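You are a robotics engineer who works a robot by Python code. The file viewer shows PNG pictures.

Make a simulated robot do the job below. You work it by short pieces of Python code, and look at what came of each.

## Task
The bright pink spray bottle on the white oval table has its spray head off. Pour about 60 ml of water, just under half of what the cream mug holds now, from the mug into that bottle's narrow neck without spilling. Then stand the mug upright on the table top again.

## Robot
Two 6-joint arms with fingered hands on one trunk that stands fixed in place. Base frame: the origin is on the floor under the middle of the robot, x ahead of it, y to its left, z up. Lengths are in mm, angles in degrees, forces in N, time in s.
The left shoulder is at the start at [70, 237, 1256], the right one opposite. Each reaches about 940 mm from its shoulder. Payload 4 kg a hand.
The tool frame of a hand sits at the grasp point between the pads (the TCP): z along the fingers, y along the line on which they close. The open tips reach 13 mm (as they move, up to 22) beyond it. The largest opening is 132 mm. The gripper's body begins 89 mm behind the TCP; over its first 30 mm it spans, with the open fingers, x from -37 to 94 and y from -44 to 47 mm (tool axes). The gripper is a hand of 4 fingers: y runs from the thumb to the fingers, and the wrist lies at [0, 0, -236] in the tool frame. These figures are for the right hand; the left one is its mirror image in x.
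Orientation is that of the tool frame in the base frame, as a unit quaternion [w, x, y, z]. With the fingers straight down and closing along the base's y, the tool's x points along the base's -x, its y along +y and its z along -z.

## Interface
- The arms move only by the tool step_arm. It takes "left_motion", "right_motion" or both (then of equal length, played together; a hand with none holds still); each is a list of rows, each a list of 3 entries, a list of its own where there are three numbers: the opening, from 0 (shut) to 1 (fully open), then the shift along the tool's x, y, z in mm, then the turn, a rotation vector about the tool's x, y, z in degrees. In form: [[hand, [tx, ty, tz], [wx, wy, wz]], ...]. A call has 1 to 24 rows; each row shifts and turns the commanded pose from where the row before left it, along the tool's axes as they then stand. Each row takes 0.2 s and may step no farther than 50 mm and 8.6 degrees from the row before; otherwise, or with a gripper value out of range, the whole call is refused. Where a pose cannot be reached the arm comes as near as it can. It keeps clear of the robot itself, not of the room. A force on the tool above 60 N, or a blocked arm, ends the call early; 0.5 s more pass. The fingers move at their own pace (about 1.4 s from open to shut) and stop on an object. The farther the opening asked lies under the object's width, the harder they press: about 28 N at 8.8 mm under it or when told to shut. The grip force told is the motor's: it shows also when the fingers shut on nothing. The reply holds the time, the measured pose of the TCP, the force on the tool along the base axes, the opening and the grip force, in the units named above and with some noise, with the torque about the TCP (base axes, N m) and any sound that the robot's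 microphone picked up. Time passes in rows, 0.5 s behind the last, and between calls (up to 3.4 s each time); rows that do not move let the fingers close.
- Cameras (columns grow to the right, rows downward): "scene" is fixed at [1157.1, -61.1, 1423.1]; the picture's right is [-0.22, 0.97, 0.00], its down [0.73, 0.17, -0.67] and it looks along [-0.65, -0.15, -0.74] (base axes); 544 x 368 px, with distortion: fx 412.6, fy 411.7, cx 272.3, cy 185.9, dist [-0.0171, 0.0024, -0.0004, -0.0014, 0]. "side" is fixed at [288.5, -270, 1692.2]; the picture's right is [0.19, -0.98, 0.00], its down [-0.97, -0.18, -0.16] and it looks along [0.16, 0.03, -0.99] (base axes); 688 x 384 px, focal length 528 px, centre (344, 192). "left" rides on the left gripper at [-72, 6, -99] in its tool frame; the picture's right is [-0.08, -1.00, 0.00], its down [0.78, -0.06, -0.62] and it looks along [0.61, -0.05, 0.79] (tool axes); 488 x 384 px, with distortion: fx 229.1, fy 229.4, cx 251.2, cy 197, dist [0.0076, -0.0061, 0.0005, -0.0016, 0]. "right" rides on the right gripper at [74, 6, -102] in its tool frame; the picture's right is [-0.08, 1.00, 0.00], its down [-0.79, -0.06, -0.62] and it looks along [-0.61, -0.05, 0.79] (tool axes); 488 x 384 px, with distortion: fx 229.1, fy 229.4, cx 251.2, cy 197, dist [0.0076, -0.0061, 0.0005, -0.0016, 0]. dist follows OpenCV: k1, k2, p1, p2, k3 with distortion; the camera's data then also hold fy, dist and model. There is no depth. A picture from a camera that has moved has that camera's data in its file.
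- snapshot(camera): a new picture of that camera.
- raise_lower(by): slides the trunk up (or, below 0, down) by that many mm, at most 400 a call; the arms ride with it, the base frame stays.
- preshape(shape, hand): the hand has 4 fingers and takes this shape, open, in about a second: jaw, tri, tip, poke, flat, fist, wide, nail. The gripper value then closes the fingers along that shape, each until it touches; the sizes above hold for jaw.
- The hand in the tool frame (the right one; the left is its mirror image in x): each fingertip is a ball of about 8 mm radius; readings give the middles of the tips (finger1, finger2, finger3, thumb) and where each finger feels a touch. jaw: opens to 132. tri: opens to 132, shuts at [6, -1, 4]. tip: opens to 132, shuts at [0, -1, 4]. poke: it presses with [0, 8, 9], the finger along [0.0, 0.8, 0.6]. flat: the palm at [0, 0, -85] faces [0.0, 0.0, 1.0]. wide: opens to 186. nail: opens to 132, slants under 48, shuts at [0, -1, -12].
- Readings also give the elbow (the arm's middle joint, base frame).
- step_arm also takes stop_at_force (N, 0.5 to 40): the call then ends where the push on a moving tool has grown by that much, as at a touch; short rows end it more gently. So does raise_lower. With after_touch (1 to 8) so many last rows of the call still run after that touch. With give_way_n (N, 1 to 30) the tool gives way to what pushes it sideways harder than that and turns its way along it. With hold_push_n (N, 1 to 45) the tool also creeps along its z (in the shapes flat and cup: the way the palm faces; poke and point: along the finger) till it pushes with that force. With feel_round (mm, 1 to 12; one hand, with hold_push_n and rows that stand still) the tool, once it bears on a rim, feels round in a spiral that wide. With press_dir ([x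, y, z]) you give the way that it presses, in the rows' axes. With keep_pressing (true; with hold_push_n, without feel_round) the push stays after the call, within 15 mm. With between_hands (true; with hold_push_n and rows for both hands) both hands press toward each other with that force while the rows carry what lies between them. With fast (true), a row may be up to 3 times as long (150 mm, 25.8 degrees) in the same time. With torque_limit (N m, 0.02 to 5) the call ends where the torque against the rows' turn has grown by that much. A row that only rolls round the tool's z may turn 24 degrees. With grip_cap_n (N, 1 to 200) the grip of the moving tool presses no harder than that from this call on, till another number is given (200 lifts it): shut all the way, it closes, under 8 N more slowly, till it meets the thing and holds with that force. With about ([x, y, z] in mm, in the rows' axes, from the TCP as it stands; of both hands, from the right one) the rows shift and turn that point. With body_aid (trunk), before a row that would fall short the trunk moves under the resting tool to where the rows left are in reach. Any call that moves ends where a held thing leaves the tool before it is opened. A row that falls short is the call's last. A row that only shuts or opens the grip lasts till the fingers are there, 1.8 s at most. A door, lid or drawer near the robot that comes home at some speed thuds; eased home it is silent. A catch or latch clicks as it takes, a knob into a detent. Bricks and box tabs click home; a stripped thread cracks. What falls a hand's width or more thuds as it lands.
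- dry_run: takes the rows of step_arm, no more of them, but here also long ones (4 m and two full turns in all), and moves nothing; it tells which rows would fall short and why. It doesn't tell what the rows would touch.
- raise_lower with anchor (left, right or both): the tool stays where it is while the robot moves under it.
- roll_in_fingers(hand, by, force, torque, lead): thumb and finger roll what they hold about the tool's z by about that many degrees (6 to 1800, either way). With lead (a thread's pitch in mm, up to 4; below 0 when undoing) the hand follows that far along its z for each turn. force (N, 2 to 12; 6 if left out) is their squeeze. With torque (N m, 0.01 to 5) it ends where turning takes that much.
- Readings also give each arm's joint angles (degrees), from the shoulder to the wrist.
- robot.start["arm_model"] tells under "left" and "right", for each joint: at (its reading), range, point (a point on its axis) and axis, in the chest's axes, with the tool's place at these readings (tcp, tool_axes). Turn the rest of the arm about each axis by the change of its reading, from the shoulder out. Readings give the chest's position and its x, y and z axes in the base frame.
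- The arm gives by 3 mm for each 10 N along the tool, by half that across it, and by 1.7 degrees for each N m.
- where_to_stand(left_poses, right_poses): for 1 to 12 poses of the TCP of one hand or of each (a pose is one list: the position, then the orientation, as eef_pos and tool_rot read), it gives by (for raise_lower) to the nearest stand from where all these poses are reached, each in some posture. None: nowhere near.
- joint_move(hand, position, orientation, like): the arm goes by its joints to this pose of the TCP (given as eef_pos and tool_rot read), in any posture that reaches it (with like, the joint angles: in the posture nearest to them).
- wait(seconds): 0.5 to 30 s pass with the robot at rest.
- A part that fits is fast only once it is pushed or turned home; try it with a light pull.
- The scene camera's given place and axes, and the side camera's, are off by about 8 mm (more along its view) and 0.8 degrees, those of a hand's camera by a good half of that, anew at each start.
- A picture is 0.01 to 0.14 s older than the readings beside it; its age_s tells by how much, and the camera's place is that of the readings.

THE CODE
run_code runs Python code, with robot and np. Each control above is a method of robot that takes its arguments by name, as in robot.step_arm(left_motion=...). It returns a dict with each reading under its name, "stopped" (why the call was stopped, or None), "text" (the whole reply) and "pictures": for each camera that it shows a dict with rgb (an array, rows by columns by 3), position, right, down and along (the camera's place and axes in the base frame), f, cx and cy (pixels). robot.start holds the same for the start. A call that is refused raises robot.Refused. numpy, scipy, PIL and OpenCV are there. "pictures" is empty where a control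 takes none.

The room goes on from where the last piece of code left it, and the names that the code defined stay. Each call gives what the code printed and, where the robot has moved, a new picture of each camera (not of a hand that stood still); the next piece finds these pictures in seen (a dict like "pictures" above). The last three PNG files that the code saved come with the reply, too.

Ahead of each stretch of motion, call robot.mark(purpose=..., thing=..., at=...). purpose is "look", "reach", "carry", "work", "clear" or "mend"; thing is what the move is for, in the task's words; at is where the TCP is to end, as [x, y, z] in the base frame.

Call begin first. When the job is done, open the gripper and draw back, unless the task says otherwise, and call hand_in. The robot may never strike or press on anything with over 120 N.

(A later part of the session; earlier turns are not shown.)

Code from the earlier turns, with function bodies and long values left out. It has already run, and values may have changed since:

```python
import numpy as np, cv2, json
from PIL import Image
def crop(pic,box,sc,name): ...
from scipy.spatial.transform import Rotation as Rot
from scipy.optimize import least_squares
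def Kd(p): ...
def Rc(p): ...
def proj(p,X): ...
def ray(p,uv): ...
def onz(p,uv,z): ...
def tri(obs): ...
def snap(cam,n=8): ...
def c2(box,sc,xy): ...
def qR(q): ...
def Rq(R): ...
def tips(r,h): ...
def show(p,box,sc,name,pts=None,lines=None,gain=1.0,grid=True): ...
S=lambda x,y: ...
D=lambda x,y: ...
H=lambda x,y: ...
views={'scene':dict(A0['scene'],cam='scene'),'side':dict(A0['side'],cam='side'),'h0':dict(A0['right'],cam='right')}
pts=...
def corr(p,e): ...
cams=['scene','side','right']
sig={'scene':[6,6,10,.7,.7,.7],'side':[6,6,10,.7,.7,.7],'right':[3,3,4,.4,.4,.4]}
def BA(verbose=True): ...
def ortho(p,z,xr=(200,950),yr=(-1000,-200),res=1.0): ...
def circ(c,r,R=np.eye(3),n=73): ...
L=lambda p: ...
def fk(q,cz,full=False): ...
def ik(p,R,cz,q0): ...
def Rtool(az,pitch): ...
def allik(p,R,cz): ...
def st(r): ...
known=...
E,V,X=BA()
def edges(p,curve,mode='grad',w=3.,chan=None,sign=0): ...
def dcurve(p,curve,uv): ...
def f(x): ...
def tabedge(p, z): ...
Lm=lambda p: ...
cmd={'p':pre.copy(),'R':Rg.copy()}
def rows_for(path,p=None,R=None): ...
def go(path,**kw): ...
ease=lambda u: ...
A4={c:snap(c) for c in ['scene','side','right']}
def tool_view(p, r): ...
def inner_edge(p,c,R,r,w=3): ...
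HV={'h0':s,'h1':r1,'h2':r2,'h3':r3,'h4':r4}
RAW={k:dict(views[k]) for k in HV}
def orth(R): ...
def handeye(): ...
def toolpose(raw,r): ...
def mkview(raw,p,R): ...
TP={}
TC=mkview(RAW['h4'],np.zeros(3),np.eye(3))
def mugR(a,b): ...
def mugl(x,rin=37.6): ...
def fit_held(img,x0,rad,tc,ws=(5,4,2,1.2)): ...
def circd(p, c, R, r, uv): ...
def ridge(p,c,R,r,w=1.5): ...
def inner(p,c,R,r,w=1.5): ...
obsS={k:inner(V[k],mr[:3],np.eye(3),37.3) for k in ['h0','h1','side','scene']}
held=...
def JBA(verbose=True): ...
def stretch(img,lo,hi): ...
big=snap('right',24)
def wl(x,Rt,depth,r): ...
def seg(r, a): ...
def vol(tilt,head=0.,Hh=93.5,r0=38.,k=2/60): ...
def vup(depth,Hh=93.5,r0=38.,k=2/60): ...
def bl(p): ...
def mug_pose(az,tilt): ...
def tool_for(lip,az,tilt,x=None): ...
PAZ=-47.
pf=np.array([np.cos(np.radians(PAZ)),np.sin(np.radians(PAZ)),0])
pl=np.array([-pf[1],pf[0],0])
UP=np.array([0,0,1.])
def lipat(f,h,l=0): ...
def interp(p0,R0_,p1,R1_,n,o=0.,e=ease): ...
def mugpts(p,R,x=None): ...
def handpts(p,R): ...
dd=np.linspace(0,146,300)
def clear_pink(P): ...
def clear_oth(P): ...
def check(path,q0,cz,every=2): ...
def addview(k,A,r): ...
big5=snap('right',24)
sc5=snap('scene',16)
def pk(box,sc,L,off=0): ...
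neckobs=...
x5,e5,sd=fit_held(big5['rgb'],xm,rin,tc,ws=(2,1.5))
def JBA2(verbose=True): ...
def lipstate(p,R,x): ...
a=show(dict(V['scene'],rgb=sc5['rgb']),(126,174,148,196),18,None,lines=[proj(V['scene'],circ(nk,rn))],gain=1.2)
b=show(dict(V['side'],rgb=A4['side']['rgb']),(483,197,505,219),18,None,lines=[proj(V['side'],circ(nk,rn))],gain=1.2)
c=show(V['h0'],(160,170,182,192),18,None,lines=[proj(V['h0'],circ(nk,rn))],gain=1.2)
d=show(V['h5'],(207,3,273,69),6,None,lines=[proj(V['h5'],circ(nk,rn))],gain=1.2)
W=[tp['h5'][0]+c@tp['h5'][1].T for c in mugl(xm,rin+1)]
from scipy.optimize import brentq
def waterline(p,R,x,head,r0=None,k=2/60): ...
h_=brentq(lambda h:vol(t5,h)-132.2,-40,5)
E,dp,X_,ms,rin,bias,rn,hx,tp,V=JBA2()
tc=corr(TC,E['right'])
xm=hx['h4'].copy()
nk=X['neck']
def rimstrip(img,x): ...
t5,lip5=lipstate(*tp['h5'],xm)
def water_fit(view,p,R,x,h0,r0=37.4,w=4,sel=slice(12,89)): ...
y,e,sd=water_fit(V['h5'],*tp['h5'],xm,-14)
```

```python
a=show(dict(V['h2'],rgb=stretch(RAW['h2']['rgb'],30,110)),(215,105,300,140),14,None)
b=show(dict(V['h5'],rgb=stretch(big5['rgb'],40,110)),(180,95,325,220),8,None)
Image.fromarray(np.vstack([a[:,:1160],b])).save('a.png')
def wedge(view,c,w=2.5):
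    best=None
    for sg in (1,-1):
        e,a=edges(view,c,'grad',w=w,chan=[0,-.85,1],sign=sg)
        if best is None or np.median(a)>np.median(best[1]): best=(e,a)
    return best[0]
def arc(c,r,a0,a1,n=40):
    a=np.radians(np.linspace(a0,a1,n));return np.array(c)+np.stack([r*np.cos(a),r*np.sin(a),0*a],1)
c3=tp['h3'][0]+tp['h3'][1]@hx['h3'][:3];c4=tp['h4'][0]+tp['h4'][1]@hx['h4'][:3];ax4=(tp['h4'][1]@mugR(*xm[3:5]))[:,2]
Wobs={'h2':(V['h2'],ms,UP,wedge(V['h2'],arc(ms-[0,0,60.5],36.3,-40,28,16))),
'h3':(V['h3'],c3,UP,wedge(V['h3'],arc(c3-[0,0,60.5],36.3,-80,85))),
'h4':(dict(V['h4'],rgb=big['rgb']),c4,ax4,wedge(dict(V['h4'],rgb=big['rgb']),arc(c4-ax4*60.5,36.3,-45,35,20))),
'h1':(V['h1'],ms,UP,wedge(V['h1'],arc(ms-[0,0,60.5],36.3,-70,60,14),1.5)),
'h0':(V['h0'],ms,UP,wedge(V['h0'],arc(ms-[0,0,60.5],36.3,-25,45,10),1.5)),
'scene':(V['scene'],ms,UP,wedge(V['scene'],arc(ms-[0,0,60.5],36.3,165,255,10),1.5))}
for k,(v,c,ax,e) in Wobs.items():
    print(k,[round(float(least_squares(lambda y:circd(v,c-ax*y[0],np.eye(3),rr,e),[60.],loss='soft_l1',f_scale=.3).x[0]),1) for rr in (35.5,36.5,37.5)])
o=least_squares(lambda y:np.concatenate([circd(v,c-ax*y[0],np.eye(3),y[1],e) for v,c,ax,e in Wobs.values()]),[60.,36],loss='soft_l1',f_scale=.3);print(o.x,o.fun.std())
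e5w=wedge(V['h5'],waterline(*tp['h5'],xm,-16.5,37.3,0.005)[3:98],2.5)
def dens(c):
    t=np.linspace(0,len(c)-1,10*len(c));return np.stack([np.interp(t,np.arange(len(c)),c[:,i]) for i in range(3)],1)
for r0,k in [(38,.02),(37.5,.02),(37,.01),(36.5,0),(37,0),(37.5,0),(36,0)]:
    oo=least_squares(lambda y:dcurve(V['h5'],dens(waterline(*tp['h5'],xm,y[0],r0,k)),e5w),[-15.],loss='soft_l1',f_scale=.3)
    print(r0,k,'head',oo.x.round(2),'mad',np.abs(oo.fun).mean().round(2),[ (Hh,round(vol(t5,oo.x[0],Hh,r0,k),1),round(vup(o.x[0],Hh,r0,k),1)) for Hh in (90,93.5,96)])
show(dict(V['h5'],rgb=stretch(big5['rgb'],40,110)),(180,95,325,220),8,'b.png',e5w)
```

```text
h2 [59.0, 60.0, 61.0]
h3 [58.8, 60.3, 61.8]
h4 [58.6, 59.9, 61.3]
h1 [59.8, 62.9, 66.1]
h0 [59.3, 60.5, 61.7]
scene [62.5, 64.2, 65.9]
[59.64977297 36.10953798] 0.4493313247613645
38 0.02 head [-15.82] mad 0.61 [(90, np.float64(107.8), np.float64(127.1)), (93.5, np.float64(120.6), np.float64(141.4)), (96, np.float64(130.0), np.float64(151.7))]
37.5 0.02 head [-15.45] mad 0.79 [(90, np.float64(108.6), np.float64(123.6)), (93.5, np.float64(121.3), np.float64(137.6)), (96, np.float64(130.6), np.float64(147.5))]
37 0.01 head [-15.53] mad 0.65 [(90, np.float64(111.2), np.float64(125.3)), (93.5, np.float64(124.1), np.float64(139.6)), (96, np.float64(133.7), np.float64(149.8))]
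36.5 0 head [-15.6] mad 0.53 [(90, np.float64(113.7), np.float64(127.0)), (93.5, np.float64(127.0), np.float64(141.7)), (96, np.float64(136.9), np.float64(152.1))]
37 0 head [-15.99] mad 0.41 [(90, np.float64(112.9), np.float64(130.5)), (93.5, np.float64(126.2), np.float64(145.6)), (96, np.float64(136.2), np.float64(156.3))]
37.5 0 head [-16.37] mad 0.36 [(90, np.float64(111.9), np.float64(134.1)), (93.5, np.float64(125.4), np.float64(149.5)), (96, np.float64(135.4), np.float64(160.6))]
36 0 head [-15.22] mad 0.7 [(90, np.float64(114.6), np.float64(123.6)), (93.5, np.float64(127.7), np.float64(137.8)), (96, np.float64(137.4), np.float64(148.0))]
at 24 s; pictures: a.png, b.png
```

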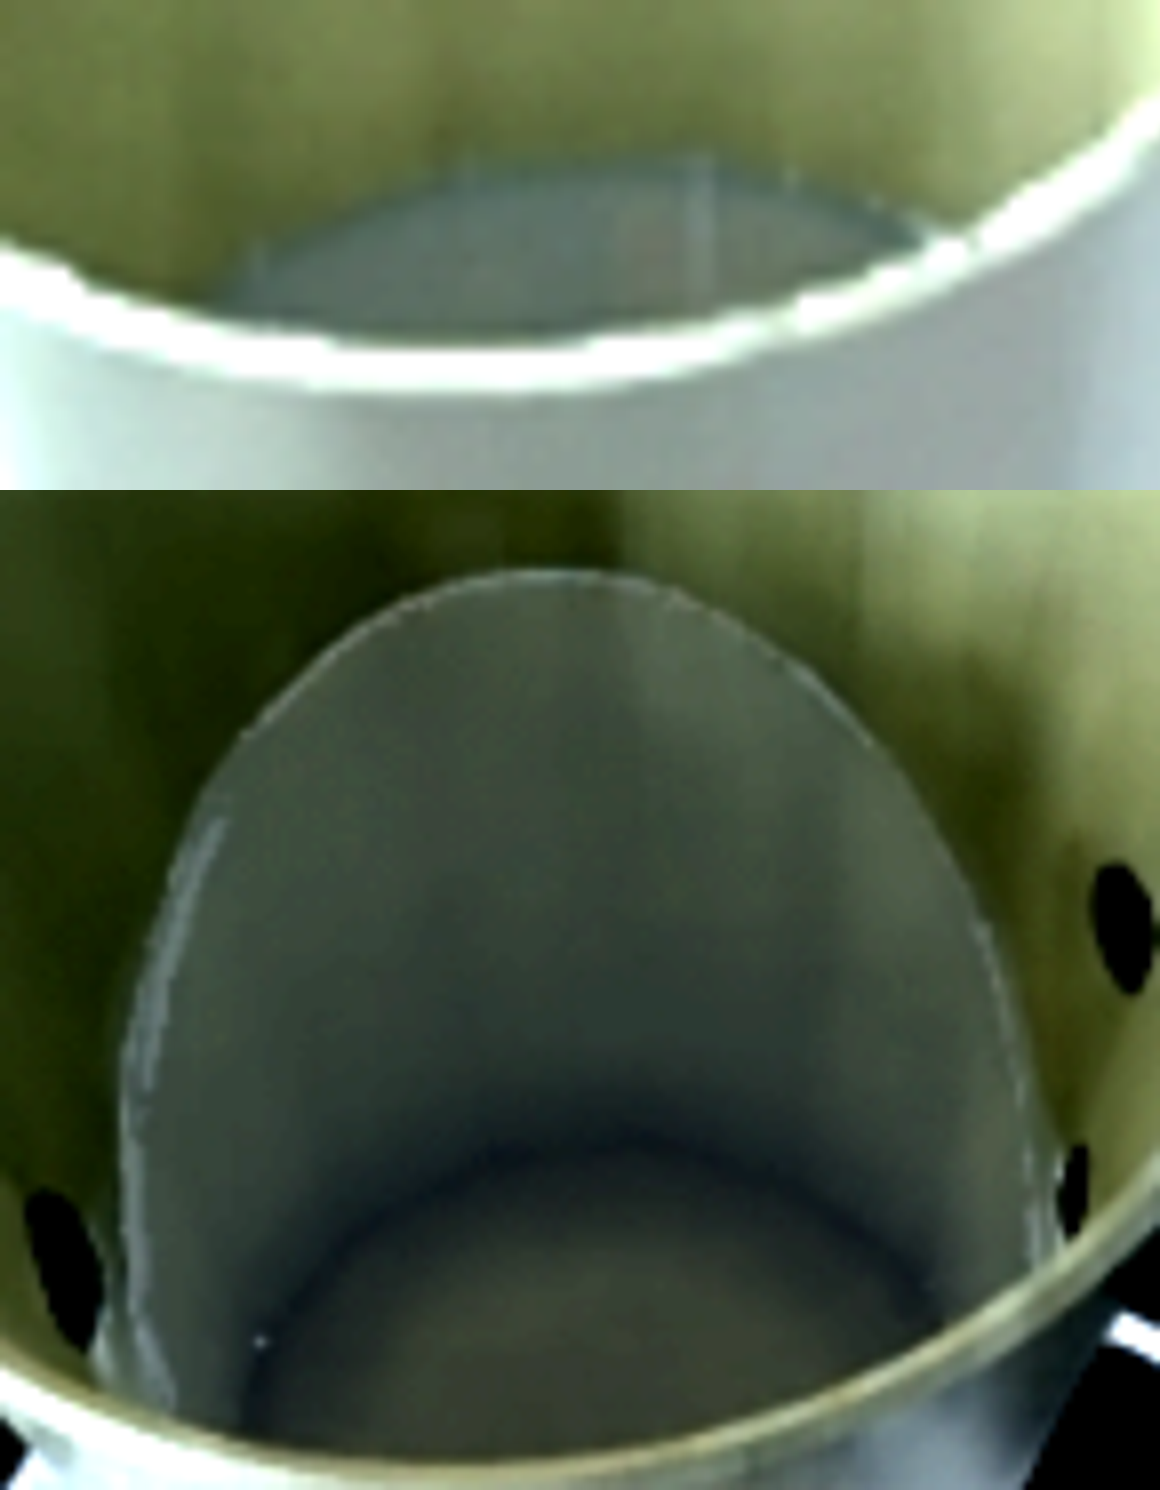

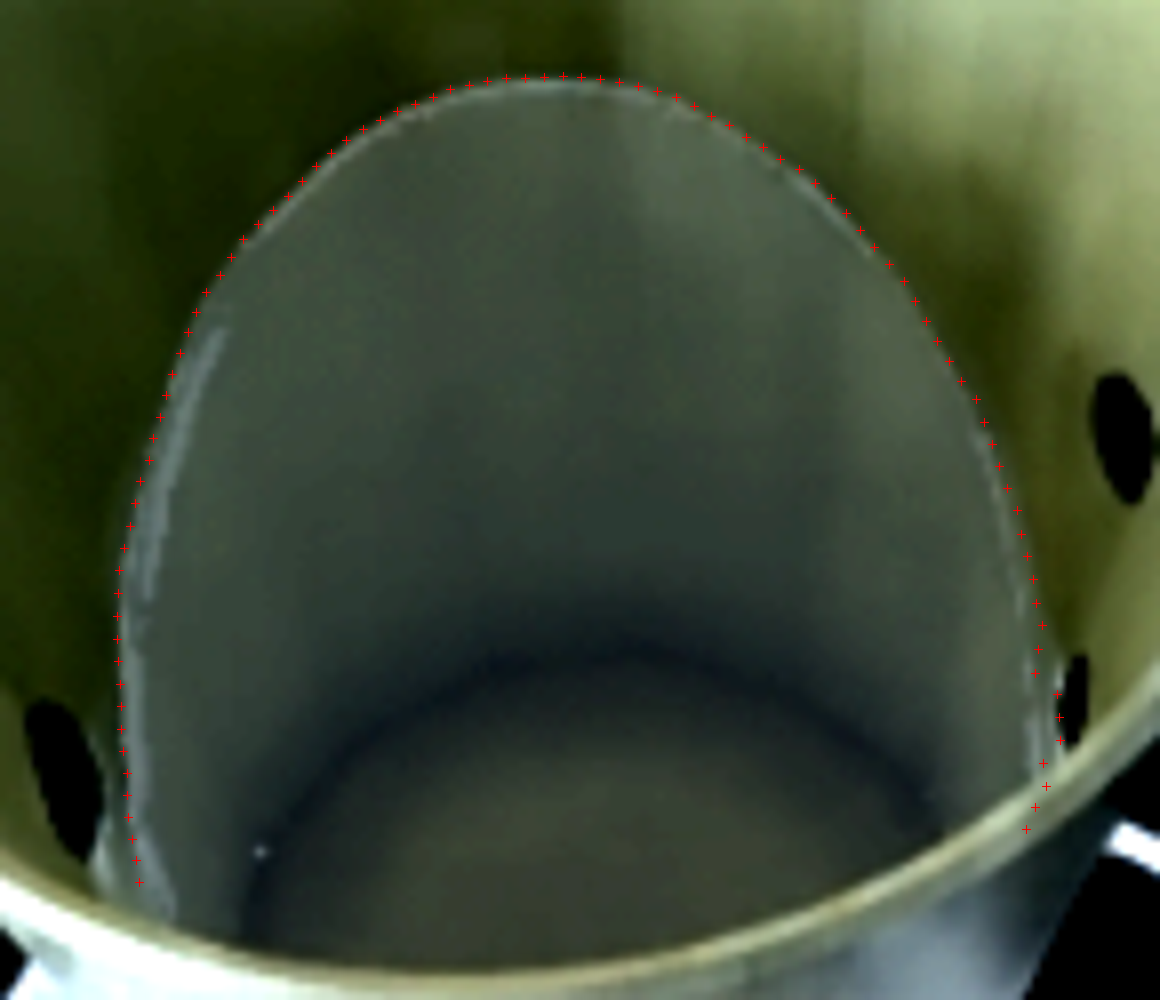

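```python
profp=np.array([(0,13.2),(11,14),(20,22),(35,32),(55,40),(80,45.5),(105,45.5),(130,38),(146,30)])
pc=np.c_[np.interp(dd,profp[:,0],profp[:,1]),-dd];pc=np.vstack([np.c_[np.linspace(0,13.2,20),np.zeros(20)],pc])
off_p=tp['h5'][0]-cmd['p'];off_R=tp['h5'][1]@cmd['R'].T;print(off_p)
def cmd_for(f,h,tilt,l=0):
    p,R=tool_for(lipat(f,h,l),PAZ,tilt);return (p-off_p,off_R.T@R,0.)
n=10;path=[]
for i in range(n):
    u=ease((i+1)/n);ul=ease(min(1,(i+1)/(n-1.5)))
    path.append(cmd_for(-14.7+(-5.5+14.7)*ul,30.5+(11.5-30.5)*u,47.8+(58-47.8)*u,-1.9*(1-ul)))
print([round(clear_pink(mugpts(p+off_p,off_R@R)),1) for p,R,o in path]);print(np.round([x[1] for x in rows_for(path)],1).tolist())
robot.mark(purpose='work',thing='pour water from the cream mug into the pink spray bottle',at=path[-1][0].round().tolist())
r=go(path+[path[-1]]*3);r6=r;print(r.get('right_mean force'),r['right_touch'])
A6={c:snap(c,16) for c in ['scene','right']}
addview('h6',A6,r6)
t6,lip6=lipstate(*TP['h6'],xm)
show(V['h6'],(150,10,340,230),6,'a.png',lines=[proj(V['h6'],circ(nk,rn))],gain=1.6)
W=[TP['h6'][0]+c@TP['h6'][1].T for c in mugl(xm,rin+1)]
a=show(dict(V['scene'],rgb=A6['scene']['rgb']),(120,145,180,205),13,None,lines=[proj(V['scene'],c) for c in W[:1]+[circ(nk,rn)]],gain=1.4)
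b=show(dict(V['scene'],rgb=A6['scene']['rgb']),(120,145,180,205),13,None,gain=1.4)
Image.fromarray(np.hstack([a,b])).save('b.png')
```

```text
[ 0.1068644  -2.08566973 -0.56615205]
[np.float64(21.3), np.float64(19.9), np.float64(17.7), np.float64(15.1), np.float64(12.3), np.float64(9.5), np.float64(7.1), np.float64(5.2), np.float64(4.1), np.float64(3.8)]
[[0.3, -0.2, 0.3], [0.8, -0.2, 0.8], [1.2, -0.3, 1.2], [1.5, -0.3, 1.4], [1.6, -0.3, 1.5], [1.6, -0.3, 1.5], [1.3, -0.2, 1.3], [0.8, -0.1, 1.0], [0.2, -0.0, 0.6], [0.1, 0.0, 0.2]]
t 27.1 stop None pos [439.1, -529.4, 580.8] rot [0.013, 0.916, -0.398, 0.038] F [0.6, 0.0, -1.6] T [0.01, 0.01, 0.0] w 66.1 g 27.9 q [-3.8, 46.7, 0.0, 91.0, 43.4, -83.5, 138.0] elb [83.4, -496.1, 859.7] chest [0.3, 0.3, 1104.6]
[-0.23, -0.04, -1.81] [[23.3, 34.8, 4.5], [0.3, 34.5, 5.1], [-22.3, 32.1, 6.7], [0.2, -39.4, 3.4]]
h6 pose-cmd [-0.4 -1.5 -0.3] [0.25 0.04 0.15]
tilt 58.45 az -47.0 lip fwd -6.4 left -0.0 up 11.3
at 28 s; pictures: scene, right, side, a.png, b.png
```

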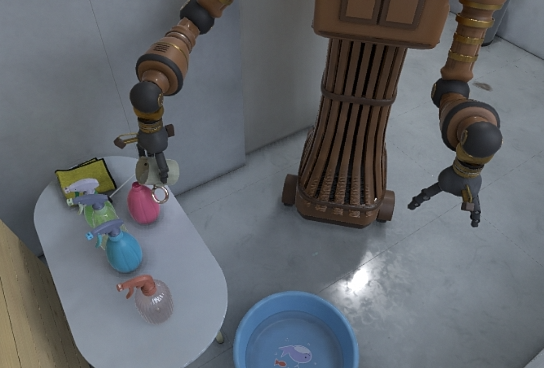

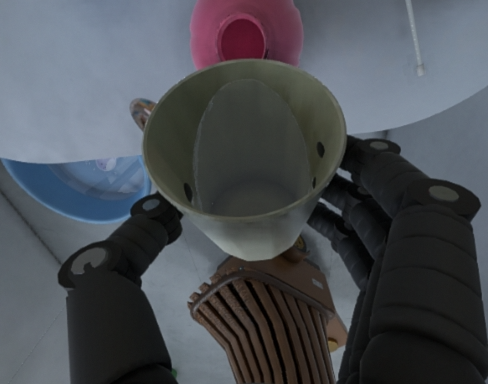

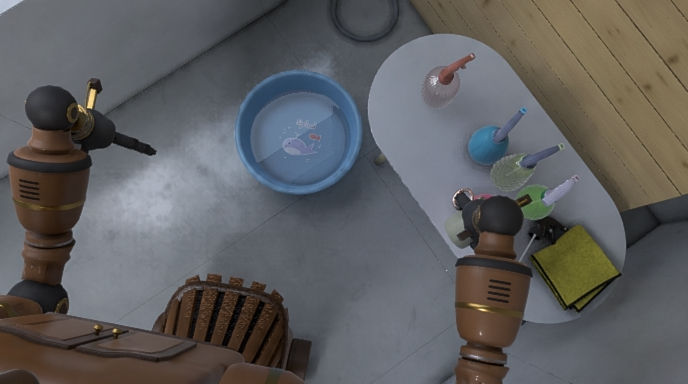

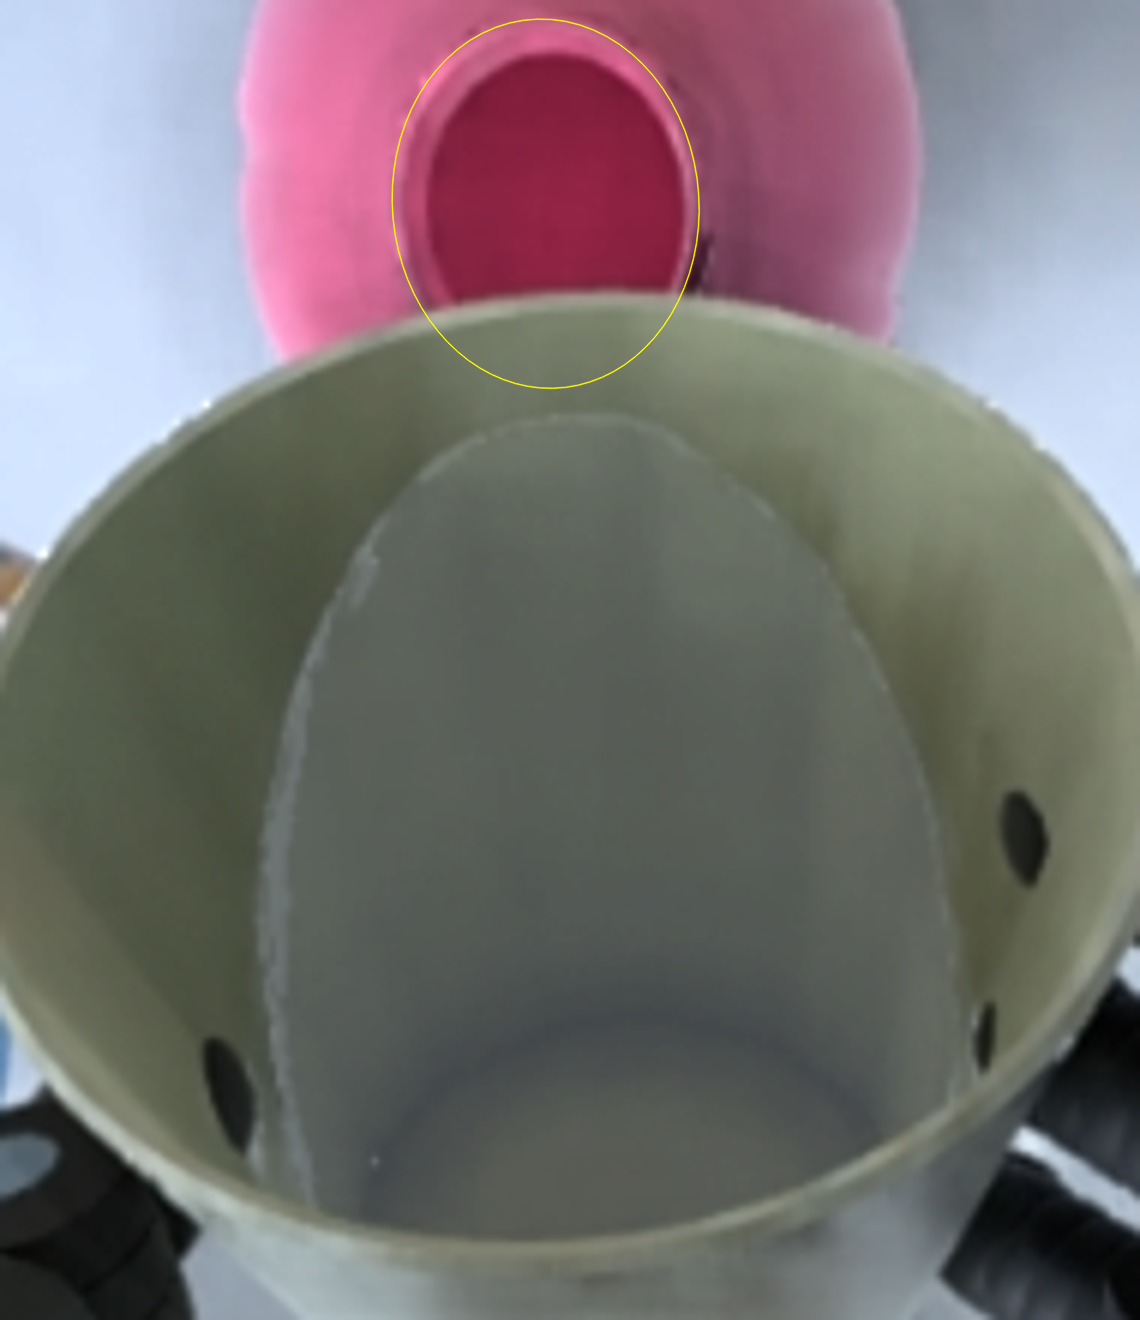

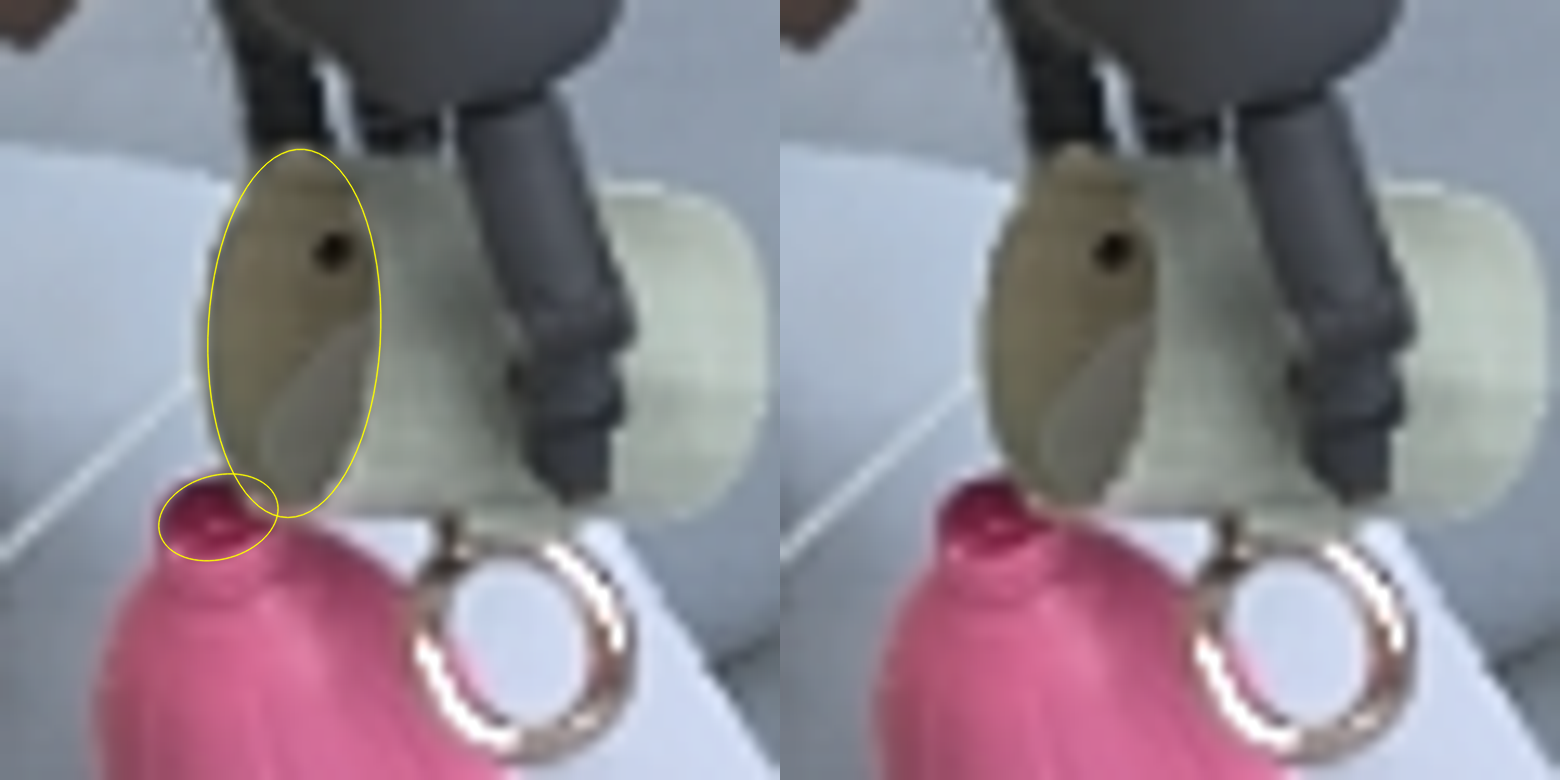

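```python
def fit_head(view,pose,h0,models=((37.5,0),(37,0),(37,.01),(38,.02)),sel=slice(8,93),w=3):
    e=wedge(view,waterline(*pose,xm,h0,37.2,0)[sel],w)
    oo=least_squares(lambda y:dcurve(view,dens(waterline(*pose,xm,y[0],37.2,0)),e),[h0],loss='soft_l1',f_scale=.3)
    e=wedge(view,waterline(*pose,xm,oo.x[0],37.2,0)[sel],2)
    Rm=pose[1]@mugR(*xm[3:5]);t=np.degrees(np.arccos(Rm[2,2]));res=[]
    for r0,k in models:
        oo=least_squares(lambda y:dcurve(view,dens(waterline(*pose,xm,y[0],r0,k)),e),[h0],loss='soft_l1',f_scale=.3);res.append(oo.x[0])
        print('tilt',round(t,2),r0,k,'head',oo.x.round(2),'mad',np.abs(oo.fun).mean().round(2),[(Hh,float(round(vol(t,oo.x[0],Hh,r0,k),1))) for Hh in (90,93.5,96)])
    return res,e
res6,e6=fit_head(V['h6'],TP['h6'],-5.5)
show(V['h6'],(170,50,330,220),6,'a.png',e6,lines=[proj(V['h6'],waterline(*TP['h6'],xm,res6[0],37.5,0))],gain=1.8)
for r0,k,hh in [(37.5,0,res6[0]),(37,.01,res6[2])]:
  for Hh in (93.5,96):
    v0=vol(t6,hh,Hh,r0,k)
    print(r0,k,Hh,round(v0,1),'start',round(brentq(lambda t:vol(t,0,Hh,r0,k)-v0,50,80),1),[ (hd,round(brentq(lambda t:vol(t,hd,Hh,r0,k)-(v0-60),50,85),1)) for hd in (0,1,2)])
```

```text
tilt 58.45 37.5 0 head [-4.28] mad 0.39 [(90, 112.9), (93.5, 124.2), (96, 132.5)]
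tilt 58.45 37 0 head [-4.03] mad 0.45 [(90, 113.3), (93.5, 124.5), (96, 132.8)]
tilt 58.45 37 0.01 head [-3.82] mad 0.72 [(90, 110.3), (93.5, 121.1), (96, 129.1)]
tilt 58.45 38 0.02 head [-4.1] mad 0.74 [(90, 106.7), (93.5, 117.2), (96, 125.0)]
37.5 0 93.5 124.2 start 62.5 [(0, 72.3), (1, 73.3), (2, 74.3)]
37.5 0 96 132.5 start 62.4 [(0, 71.5), (1, 72.5), (2, 73.5)]
37 0.01 93.5 121.1 start 62.0 [(0, 72.1), (1, 73.1), (2, 74.1)]
37 0.01 96 129.1 start 62.0 [(0, 71.4), (1, 72.4), (2, 73.4)]
at 28 s; pictures: a.png
```

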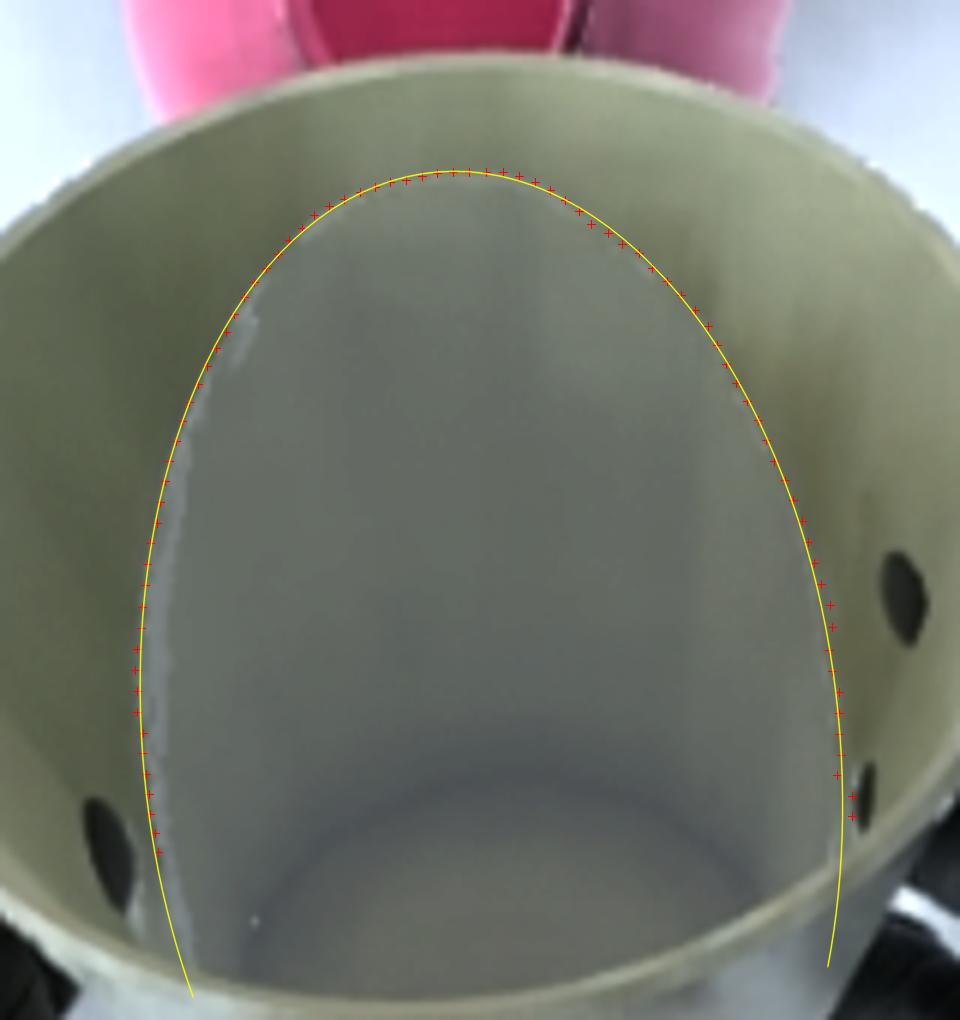

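```python
hof=lambda t:float(np.interp(t,[58,66,73],[11.5,10.2,9.2]))
ts=list(58+np.cumsum([.3,.5,.6,.6,.55,.45,.4,.35]))
ts+=list(np.linspace(ts[-1],65.8,17)[1:])
path=[cmd_for(-5.3,hof(t),t) for t in ts]
print(np.round(ts,1),min(clear_pink(mugpts(p+off_p,off_R@R)) for p,R,o in path))
robot.mark(purpose='work',thing='pour water from the cream mug into the pink spray bottle',at=path[-1][0].round().tolist())
r=go(path);r7=r
A7={c:snap(c,6) for c in ['right','scene']}
addview('h7',A7,r7)
t7,lip7=lipstate(*TP['h7'],xm)
show(V['h7'],(150,0,340,220),6,'a.png',lines=[proj(V['h7'],circ(nk,rn))],gain=1.6)
show(dict(V['scene'],rgb=A7['scene']['rgb']),(115,145,185,235),12,'b.png',gain=1.4)
print(r['text'][-400:])
```

```text
[58.3 58.8 59.4 60.  60.6 61.  61.4 61.8 62.  62.3 62.5 62.8 63.  63.3 63.5 63.8 64.  64.3 64.5 64.8 65.  65.3 65.5 65.8] 3.6626079307191817
t 32.7 stop None pos [442.2, -530.9, 588.3] rot [-0.012, 0.916, -0.399, -0.025] F [-0.2, 0.7, -1.5] T [-0.02, 0.01, 0.0] w 66.1 g 27.7 q [2.3, 45.9, 0.0, 84.3, 48.1, -90.5, 132.9] elb [110.7, -495.2, 858.2] chest [0.6, 0.3, 1104.6]
h7 pose-cmd [ 0.8 -1.4 -0.4] [0.07 0.04 0.11]
tilt 66.12 az -47.0 lip fwd -5.5 left 1.0 up 10.1
, 34.8, 5.6], [0.2, 35.3, 5.0], [-21.6, 33.0, 7.0], [-0.4, -38.4, 3.7]]
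right_joint angles: [2.3, 45.9, 0.0, 84.3, 48.1, -90.5, 132.9]
right_elbow: [110.7, -495.2, 858.2]
right joints allow a turn about the tool's z of: [40.0, -300.0]
trunk travel left (down, up): [-589.0, 351.0]
chest position: [0.6, 0.3, 1104.6]
chest axes: [[1.0, -0.0001, -0.0007], [0.0001, 1.0, 0.0003], [0.0007, -0.0003, 1.0]]
at 33 s; pictures: scene, right, side, a.png, b.png
```

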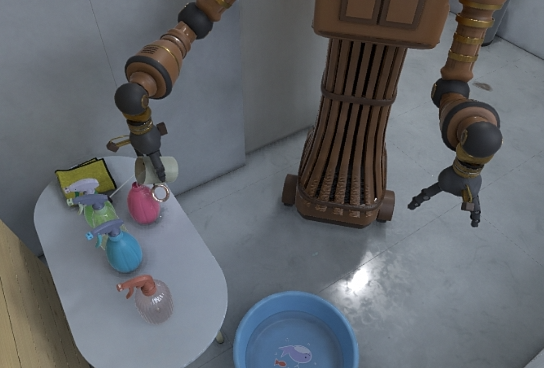

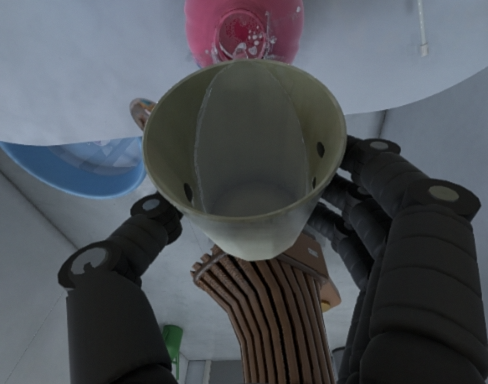

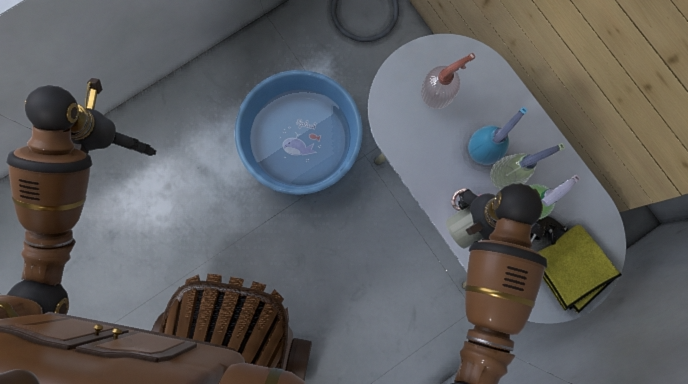

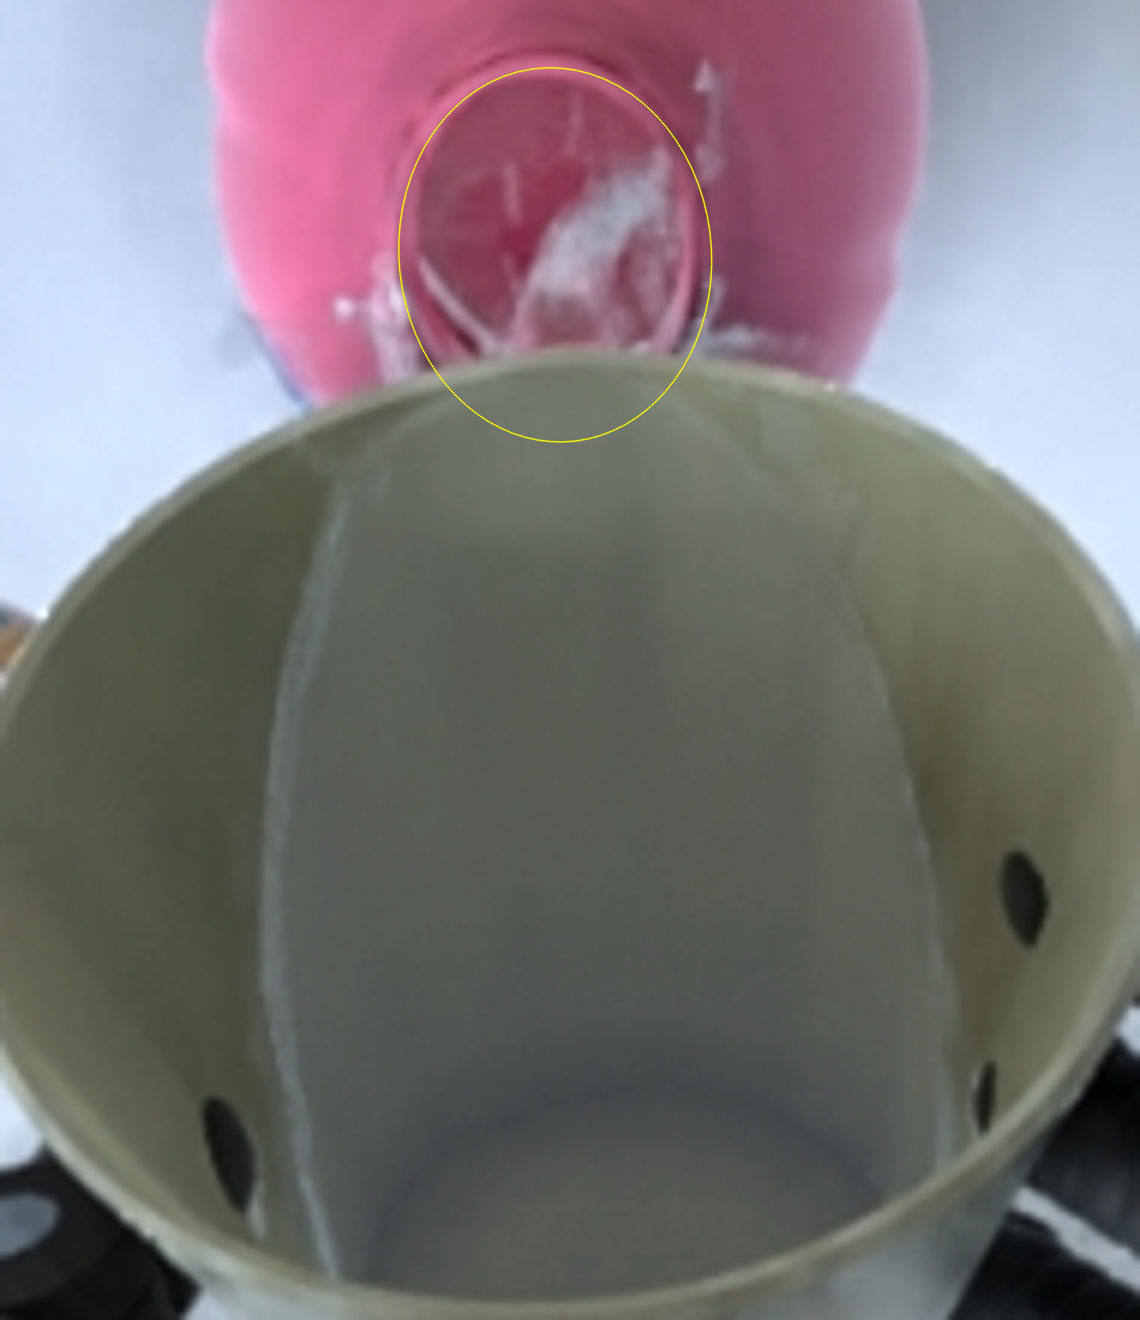

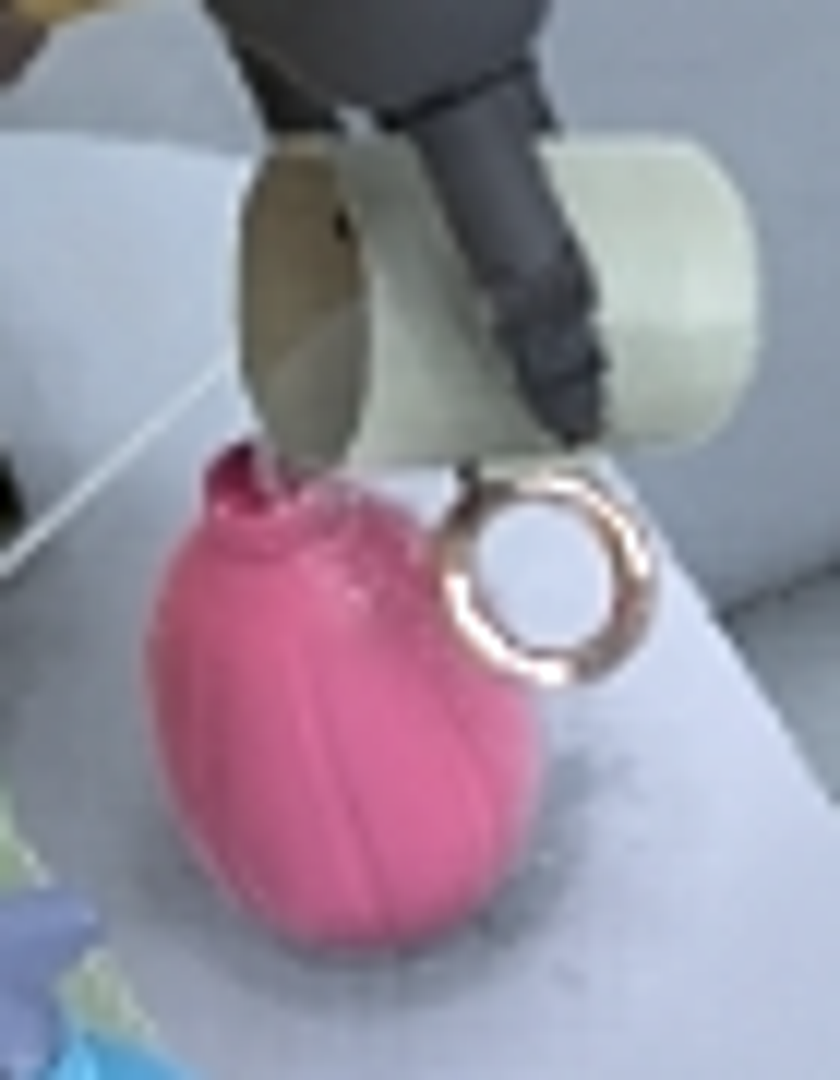

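```python
B7={c:snap(c,4) for c in ['right','scene']}
path=[cmd_for(f_,h_,65.6) for f_,h_ in [(-3.8,10.5),(-1.5,10.7),(-0.2,10.7)]]
print(min(clear_pink(mugpts(p+off_p,off_R@R)) for p,R,o in path))
robot.mark(purpose='mend',thing='centre the stream from the cream mug in the pink spray bottle\'s neck',at=path[-1][0].round().tolist())
r=go(path);r8=r
A8={c:snap(c,8) for c in ['right','scene','side']}
addview('h8',A8,r8)
t8,lip8=lipstate(*TP['h8'],xm)
Image.fromarray(np.hstack([show(p,(195,0,295,90),6,None,gain=1.6) for p in (A7['right'],B7['right'],A8['right'])])).save('a.png')
Image.fromarray(np.hstack([show(p,(120,165,180,240),10,None,gain=1.4) for p in (A7['scene'],B7['scene'],A8['scene'])])).save('b.png')
```

```text
2.506473566800805
t 37.5 stop None pos [444.1, -534.6, 588.2] rot [-0.012, 0.916, -0.4, -0.025] F [0.6, 0.9, -2.1] T [-0.01, 0.01, 0.01] w 66.1 g 28.0 q [3.1, 45.7, 0.0, 83.1, 47.8, -90.5, 132.1] elb [114.9, -493.7, 857.9] chest [0.3, 0.3, 1104.6]
h8 pose-cmd [-0.  -1.2 -1.2] [0.18 0.2  0.07]
tilt 66.10 az -47.0 lip fwd -1.2 left 0.5 up 9.5
at 38 s; pictures: scene, right, side, a.png, b.png
```

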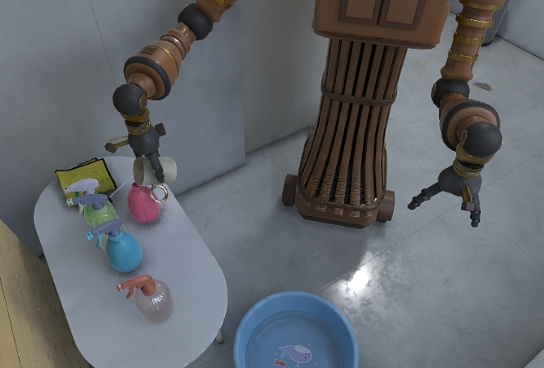

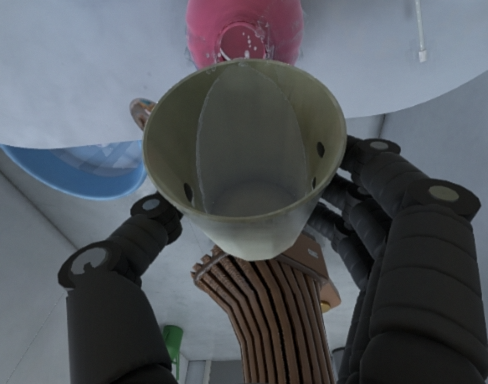

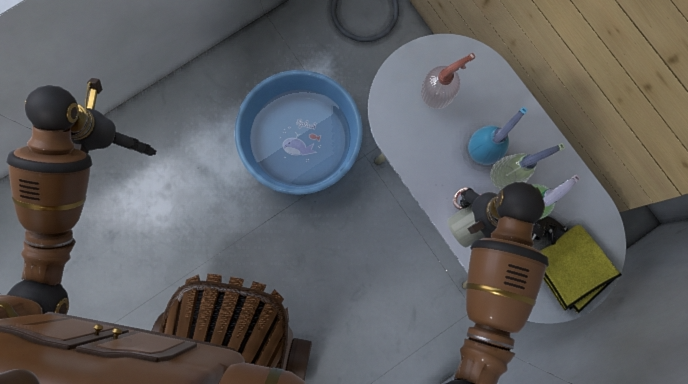

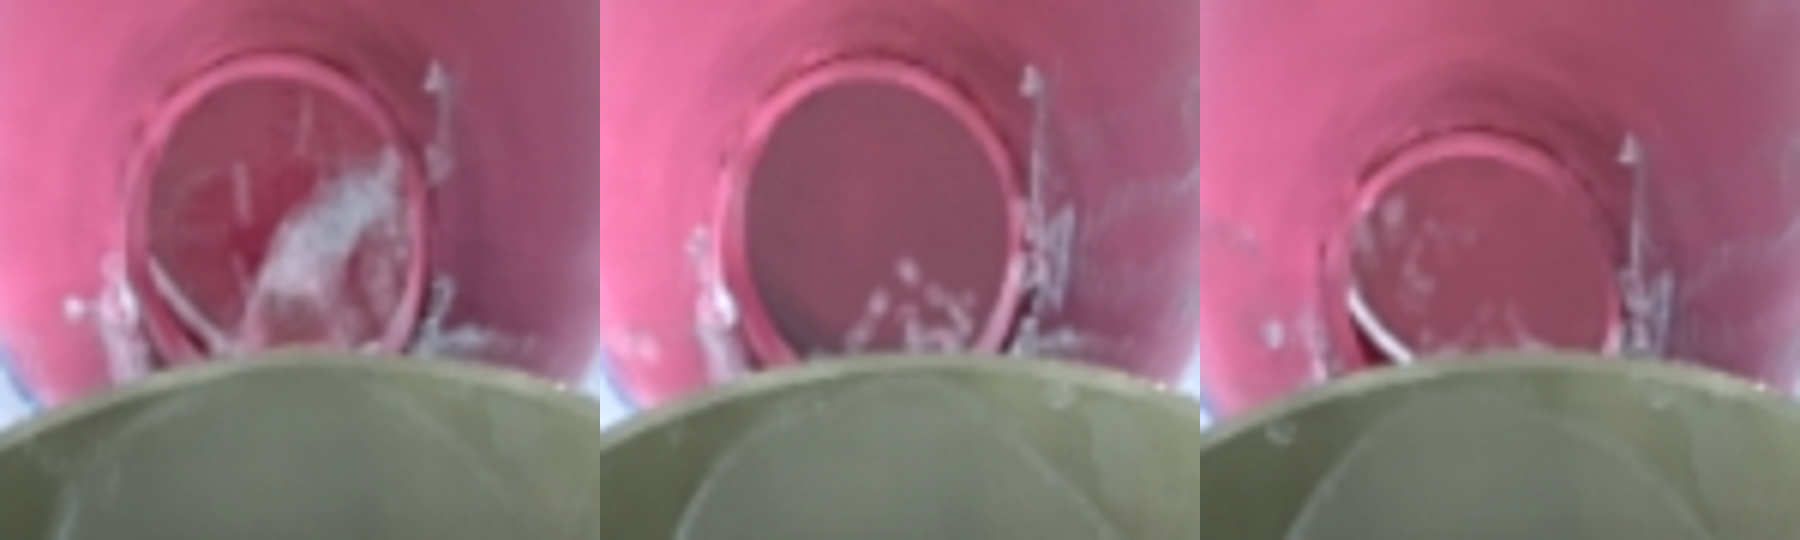

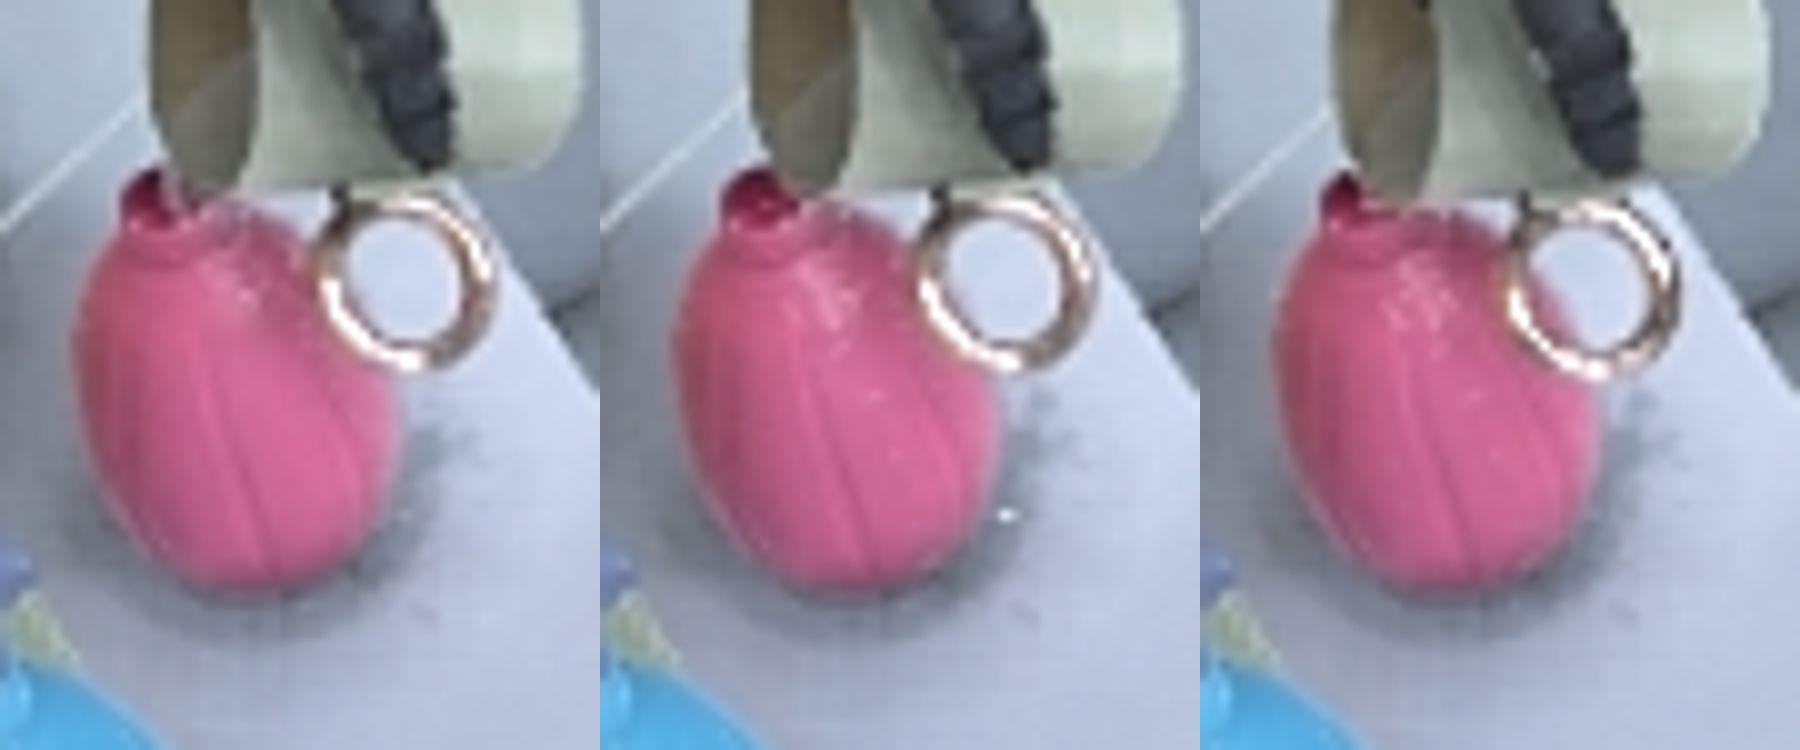

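```python
C8={c:snap(c,24) for c in ['right','scene','side']}
def normd(a,b,box):
    a=a.astype(float);b=b.astype(float);x0,y0,x1,y1=box
    g=a[y0:y1,x0:x1].mean((0,1))/b[y0:y1,x0:x1].mean((0,1));return np.clip(128+(b*g-a)*6,0,255).astype(np.uint8)
d=normd(A6['scene']['rgb'],C8['scene']['rgb'],(150,245,180,265))
Image.fromarray(np.hstack([show(dict(rgb=i),(125,175,190,245),9,None,gain=g) for i,g in ((A6['scene']['rgb'],1.4),(C8['scene']['rgb'],1.4),(d,1))])).save('a.png')
o1=ortho(dict(V['scene'],rgb=d),408.5,(400,600),(-650,-450),.25)
for x in range(400,601,20): cv2.line(o1,(0,(600-x)*4),(800,(600-x)*4),(255,255,0),1);cv2.putText(o1,str(x),(0,(600-x)*4),0,.4,(255,0,0))
for y in range(-650,-449,20): cv2.line(o1,((-450-y)*4,0),((-450-y)*4,800),(255,255,0),1);cv2.putText(o1,str(y),((-450-y)*4,12),0,.4,(255,0,0))
cv2.circle(o1,(int((-450-nk[1])*4),int((600-nk[0])*4)),45*4,(255,0,0),1)
Image.fromarray(o1).save('b.png')
V8=dict(V['h8'],rgb=C8['right']['rgb'])
res8,e8=fit_head(V8,TP['h8'],0.,sel=np.r_[6:42,59:95])
res7,e7=fit_head(V['h7'],TP['h7'],1.,sel=np.r_[6:40,61:95])
show(V8,(160,0,330,220),6,'c.png',lines=[proj(V8,waterline(*TP['h8'],xm,res8[0],37.5,0)),proj(V8,circ(nk,rn))],gain=1.7)
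```

```text
tilt 66.1 37.5 0 head [-1.38] mad 0.4 [(90, 83.7), (93.5, 91.9), (96, 97.9)]
tilt 66.1 37 0 head [-1.16] mad 0.41 [(90, 84.2), (93.5, 92.4), (96, 98.5)]
tilt 66.1 37 0.01 head [-0.88] mad 0.69 [(90, 82.1), (93.5, 90.0), (96, 95.8)]
tilt 66.1 38 0.02 head [-1.06] mad 0.82 [(90, 78.9), (93.5, 86.5), (96, 92.1)]
tilt 66.12 37.5 0 head [1.56] mad 0.54 [(90, 101.0), (93.5, 109.9), (96, 116.6)]
tilt 66.12 37 0 head [1.82] mad 0.55 [(90, 101.6), (93.5, 110.6), (96, 117.3)]
tilt 66.12 37 0.01 head [2.06] mad 0.84 [(90, 99.1), (93.5, 107.8), (96, 114.2)]
tilt 66.12 38 0.02 head [1.83] mad 0.96 [(90, 95.7), (93.5, 104.0), (96, 110.2)]
at 44 s; pictures: a.png, b.png, c.png
```

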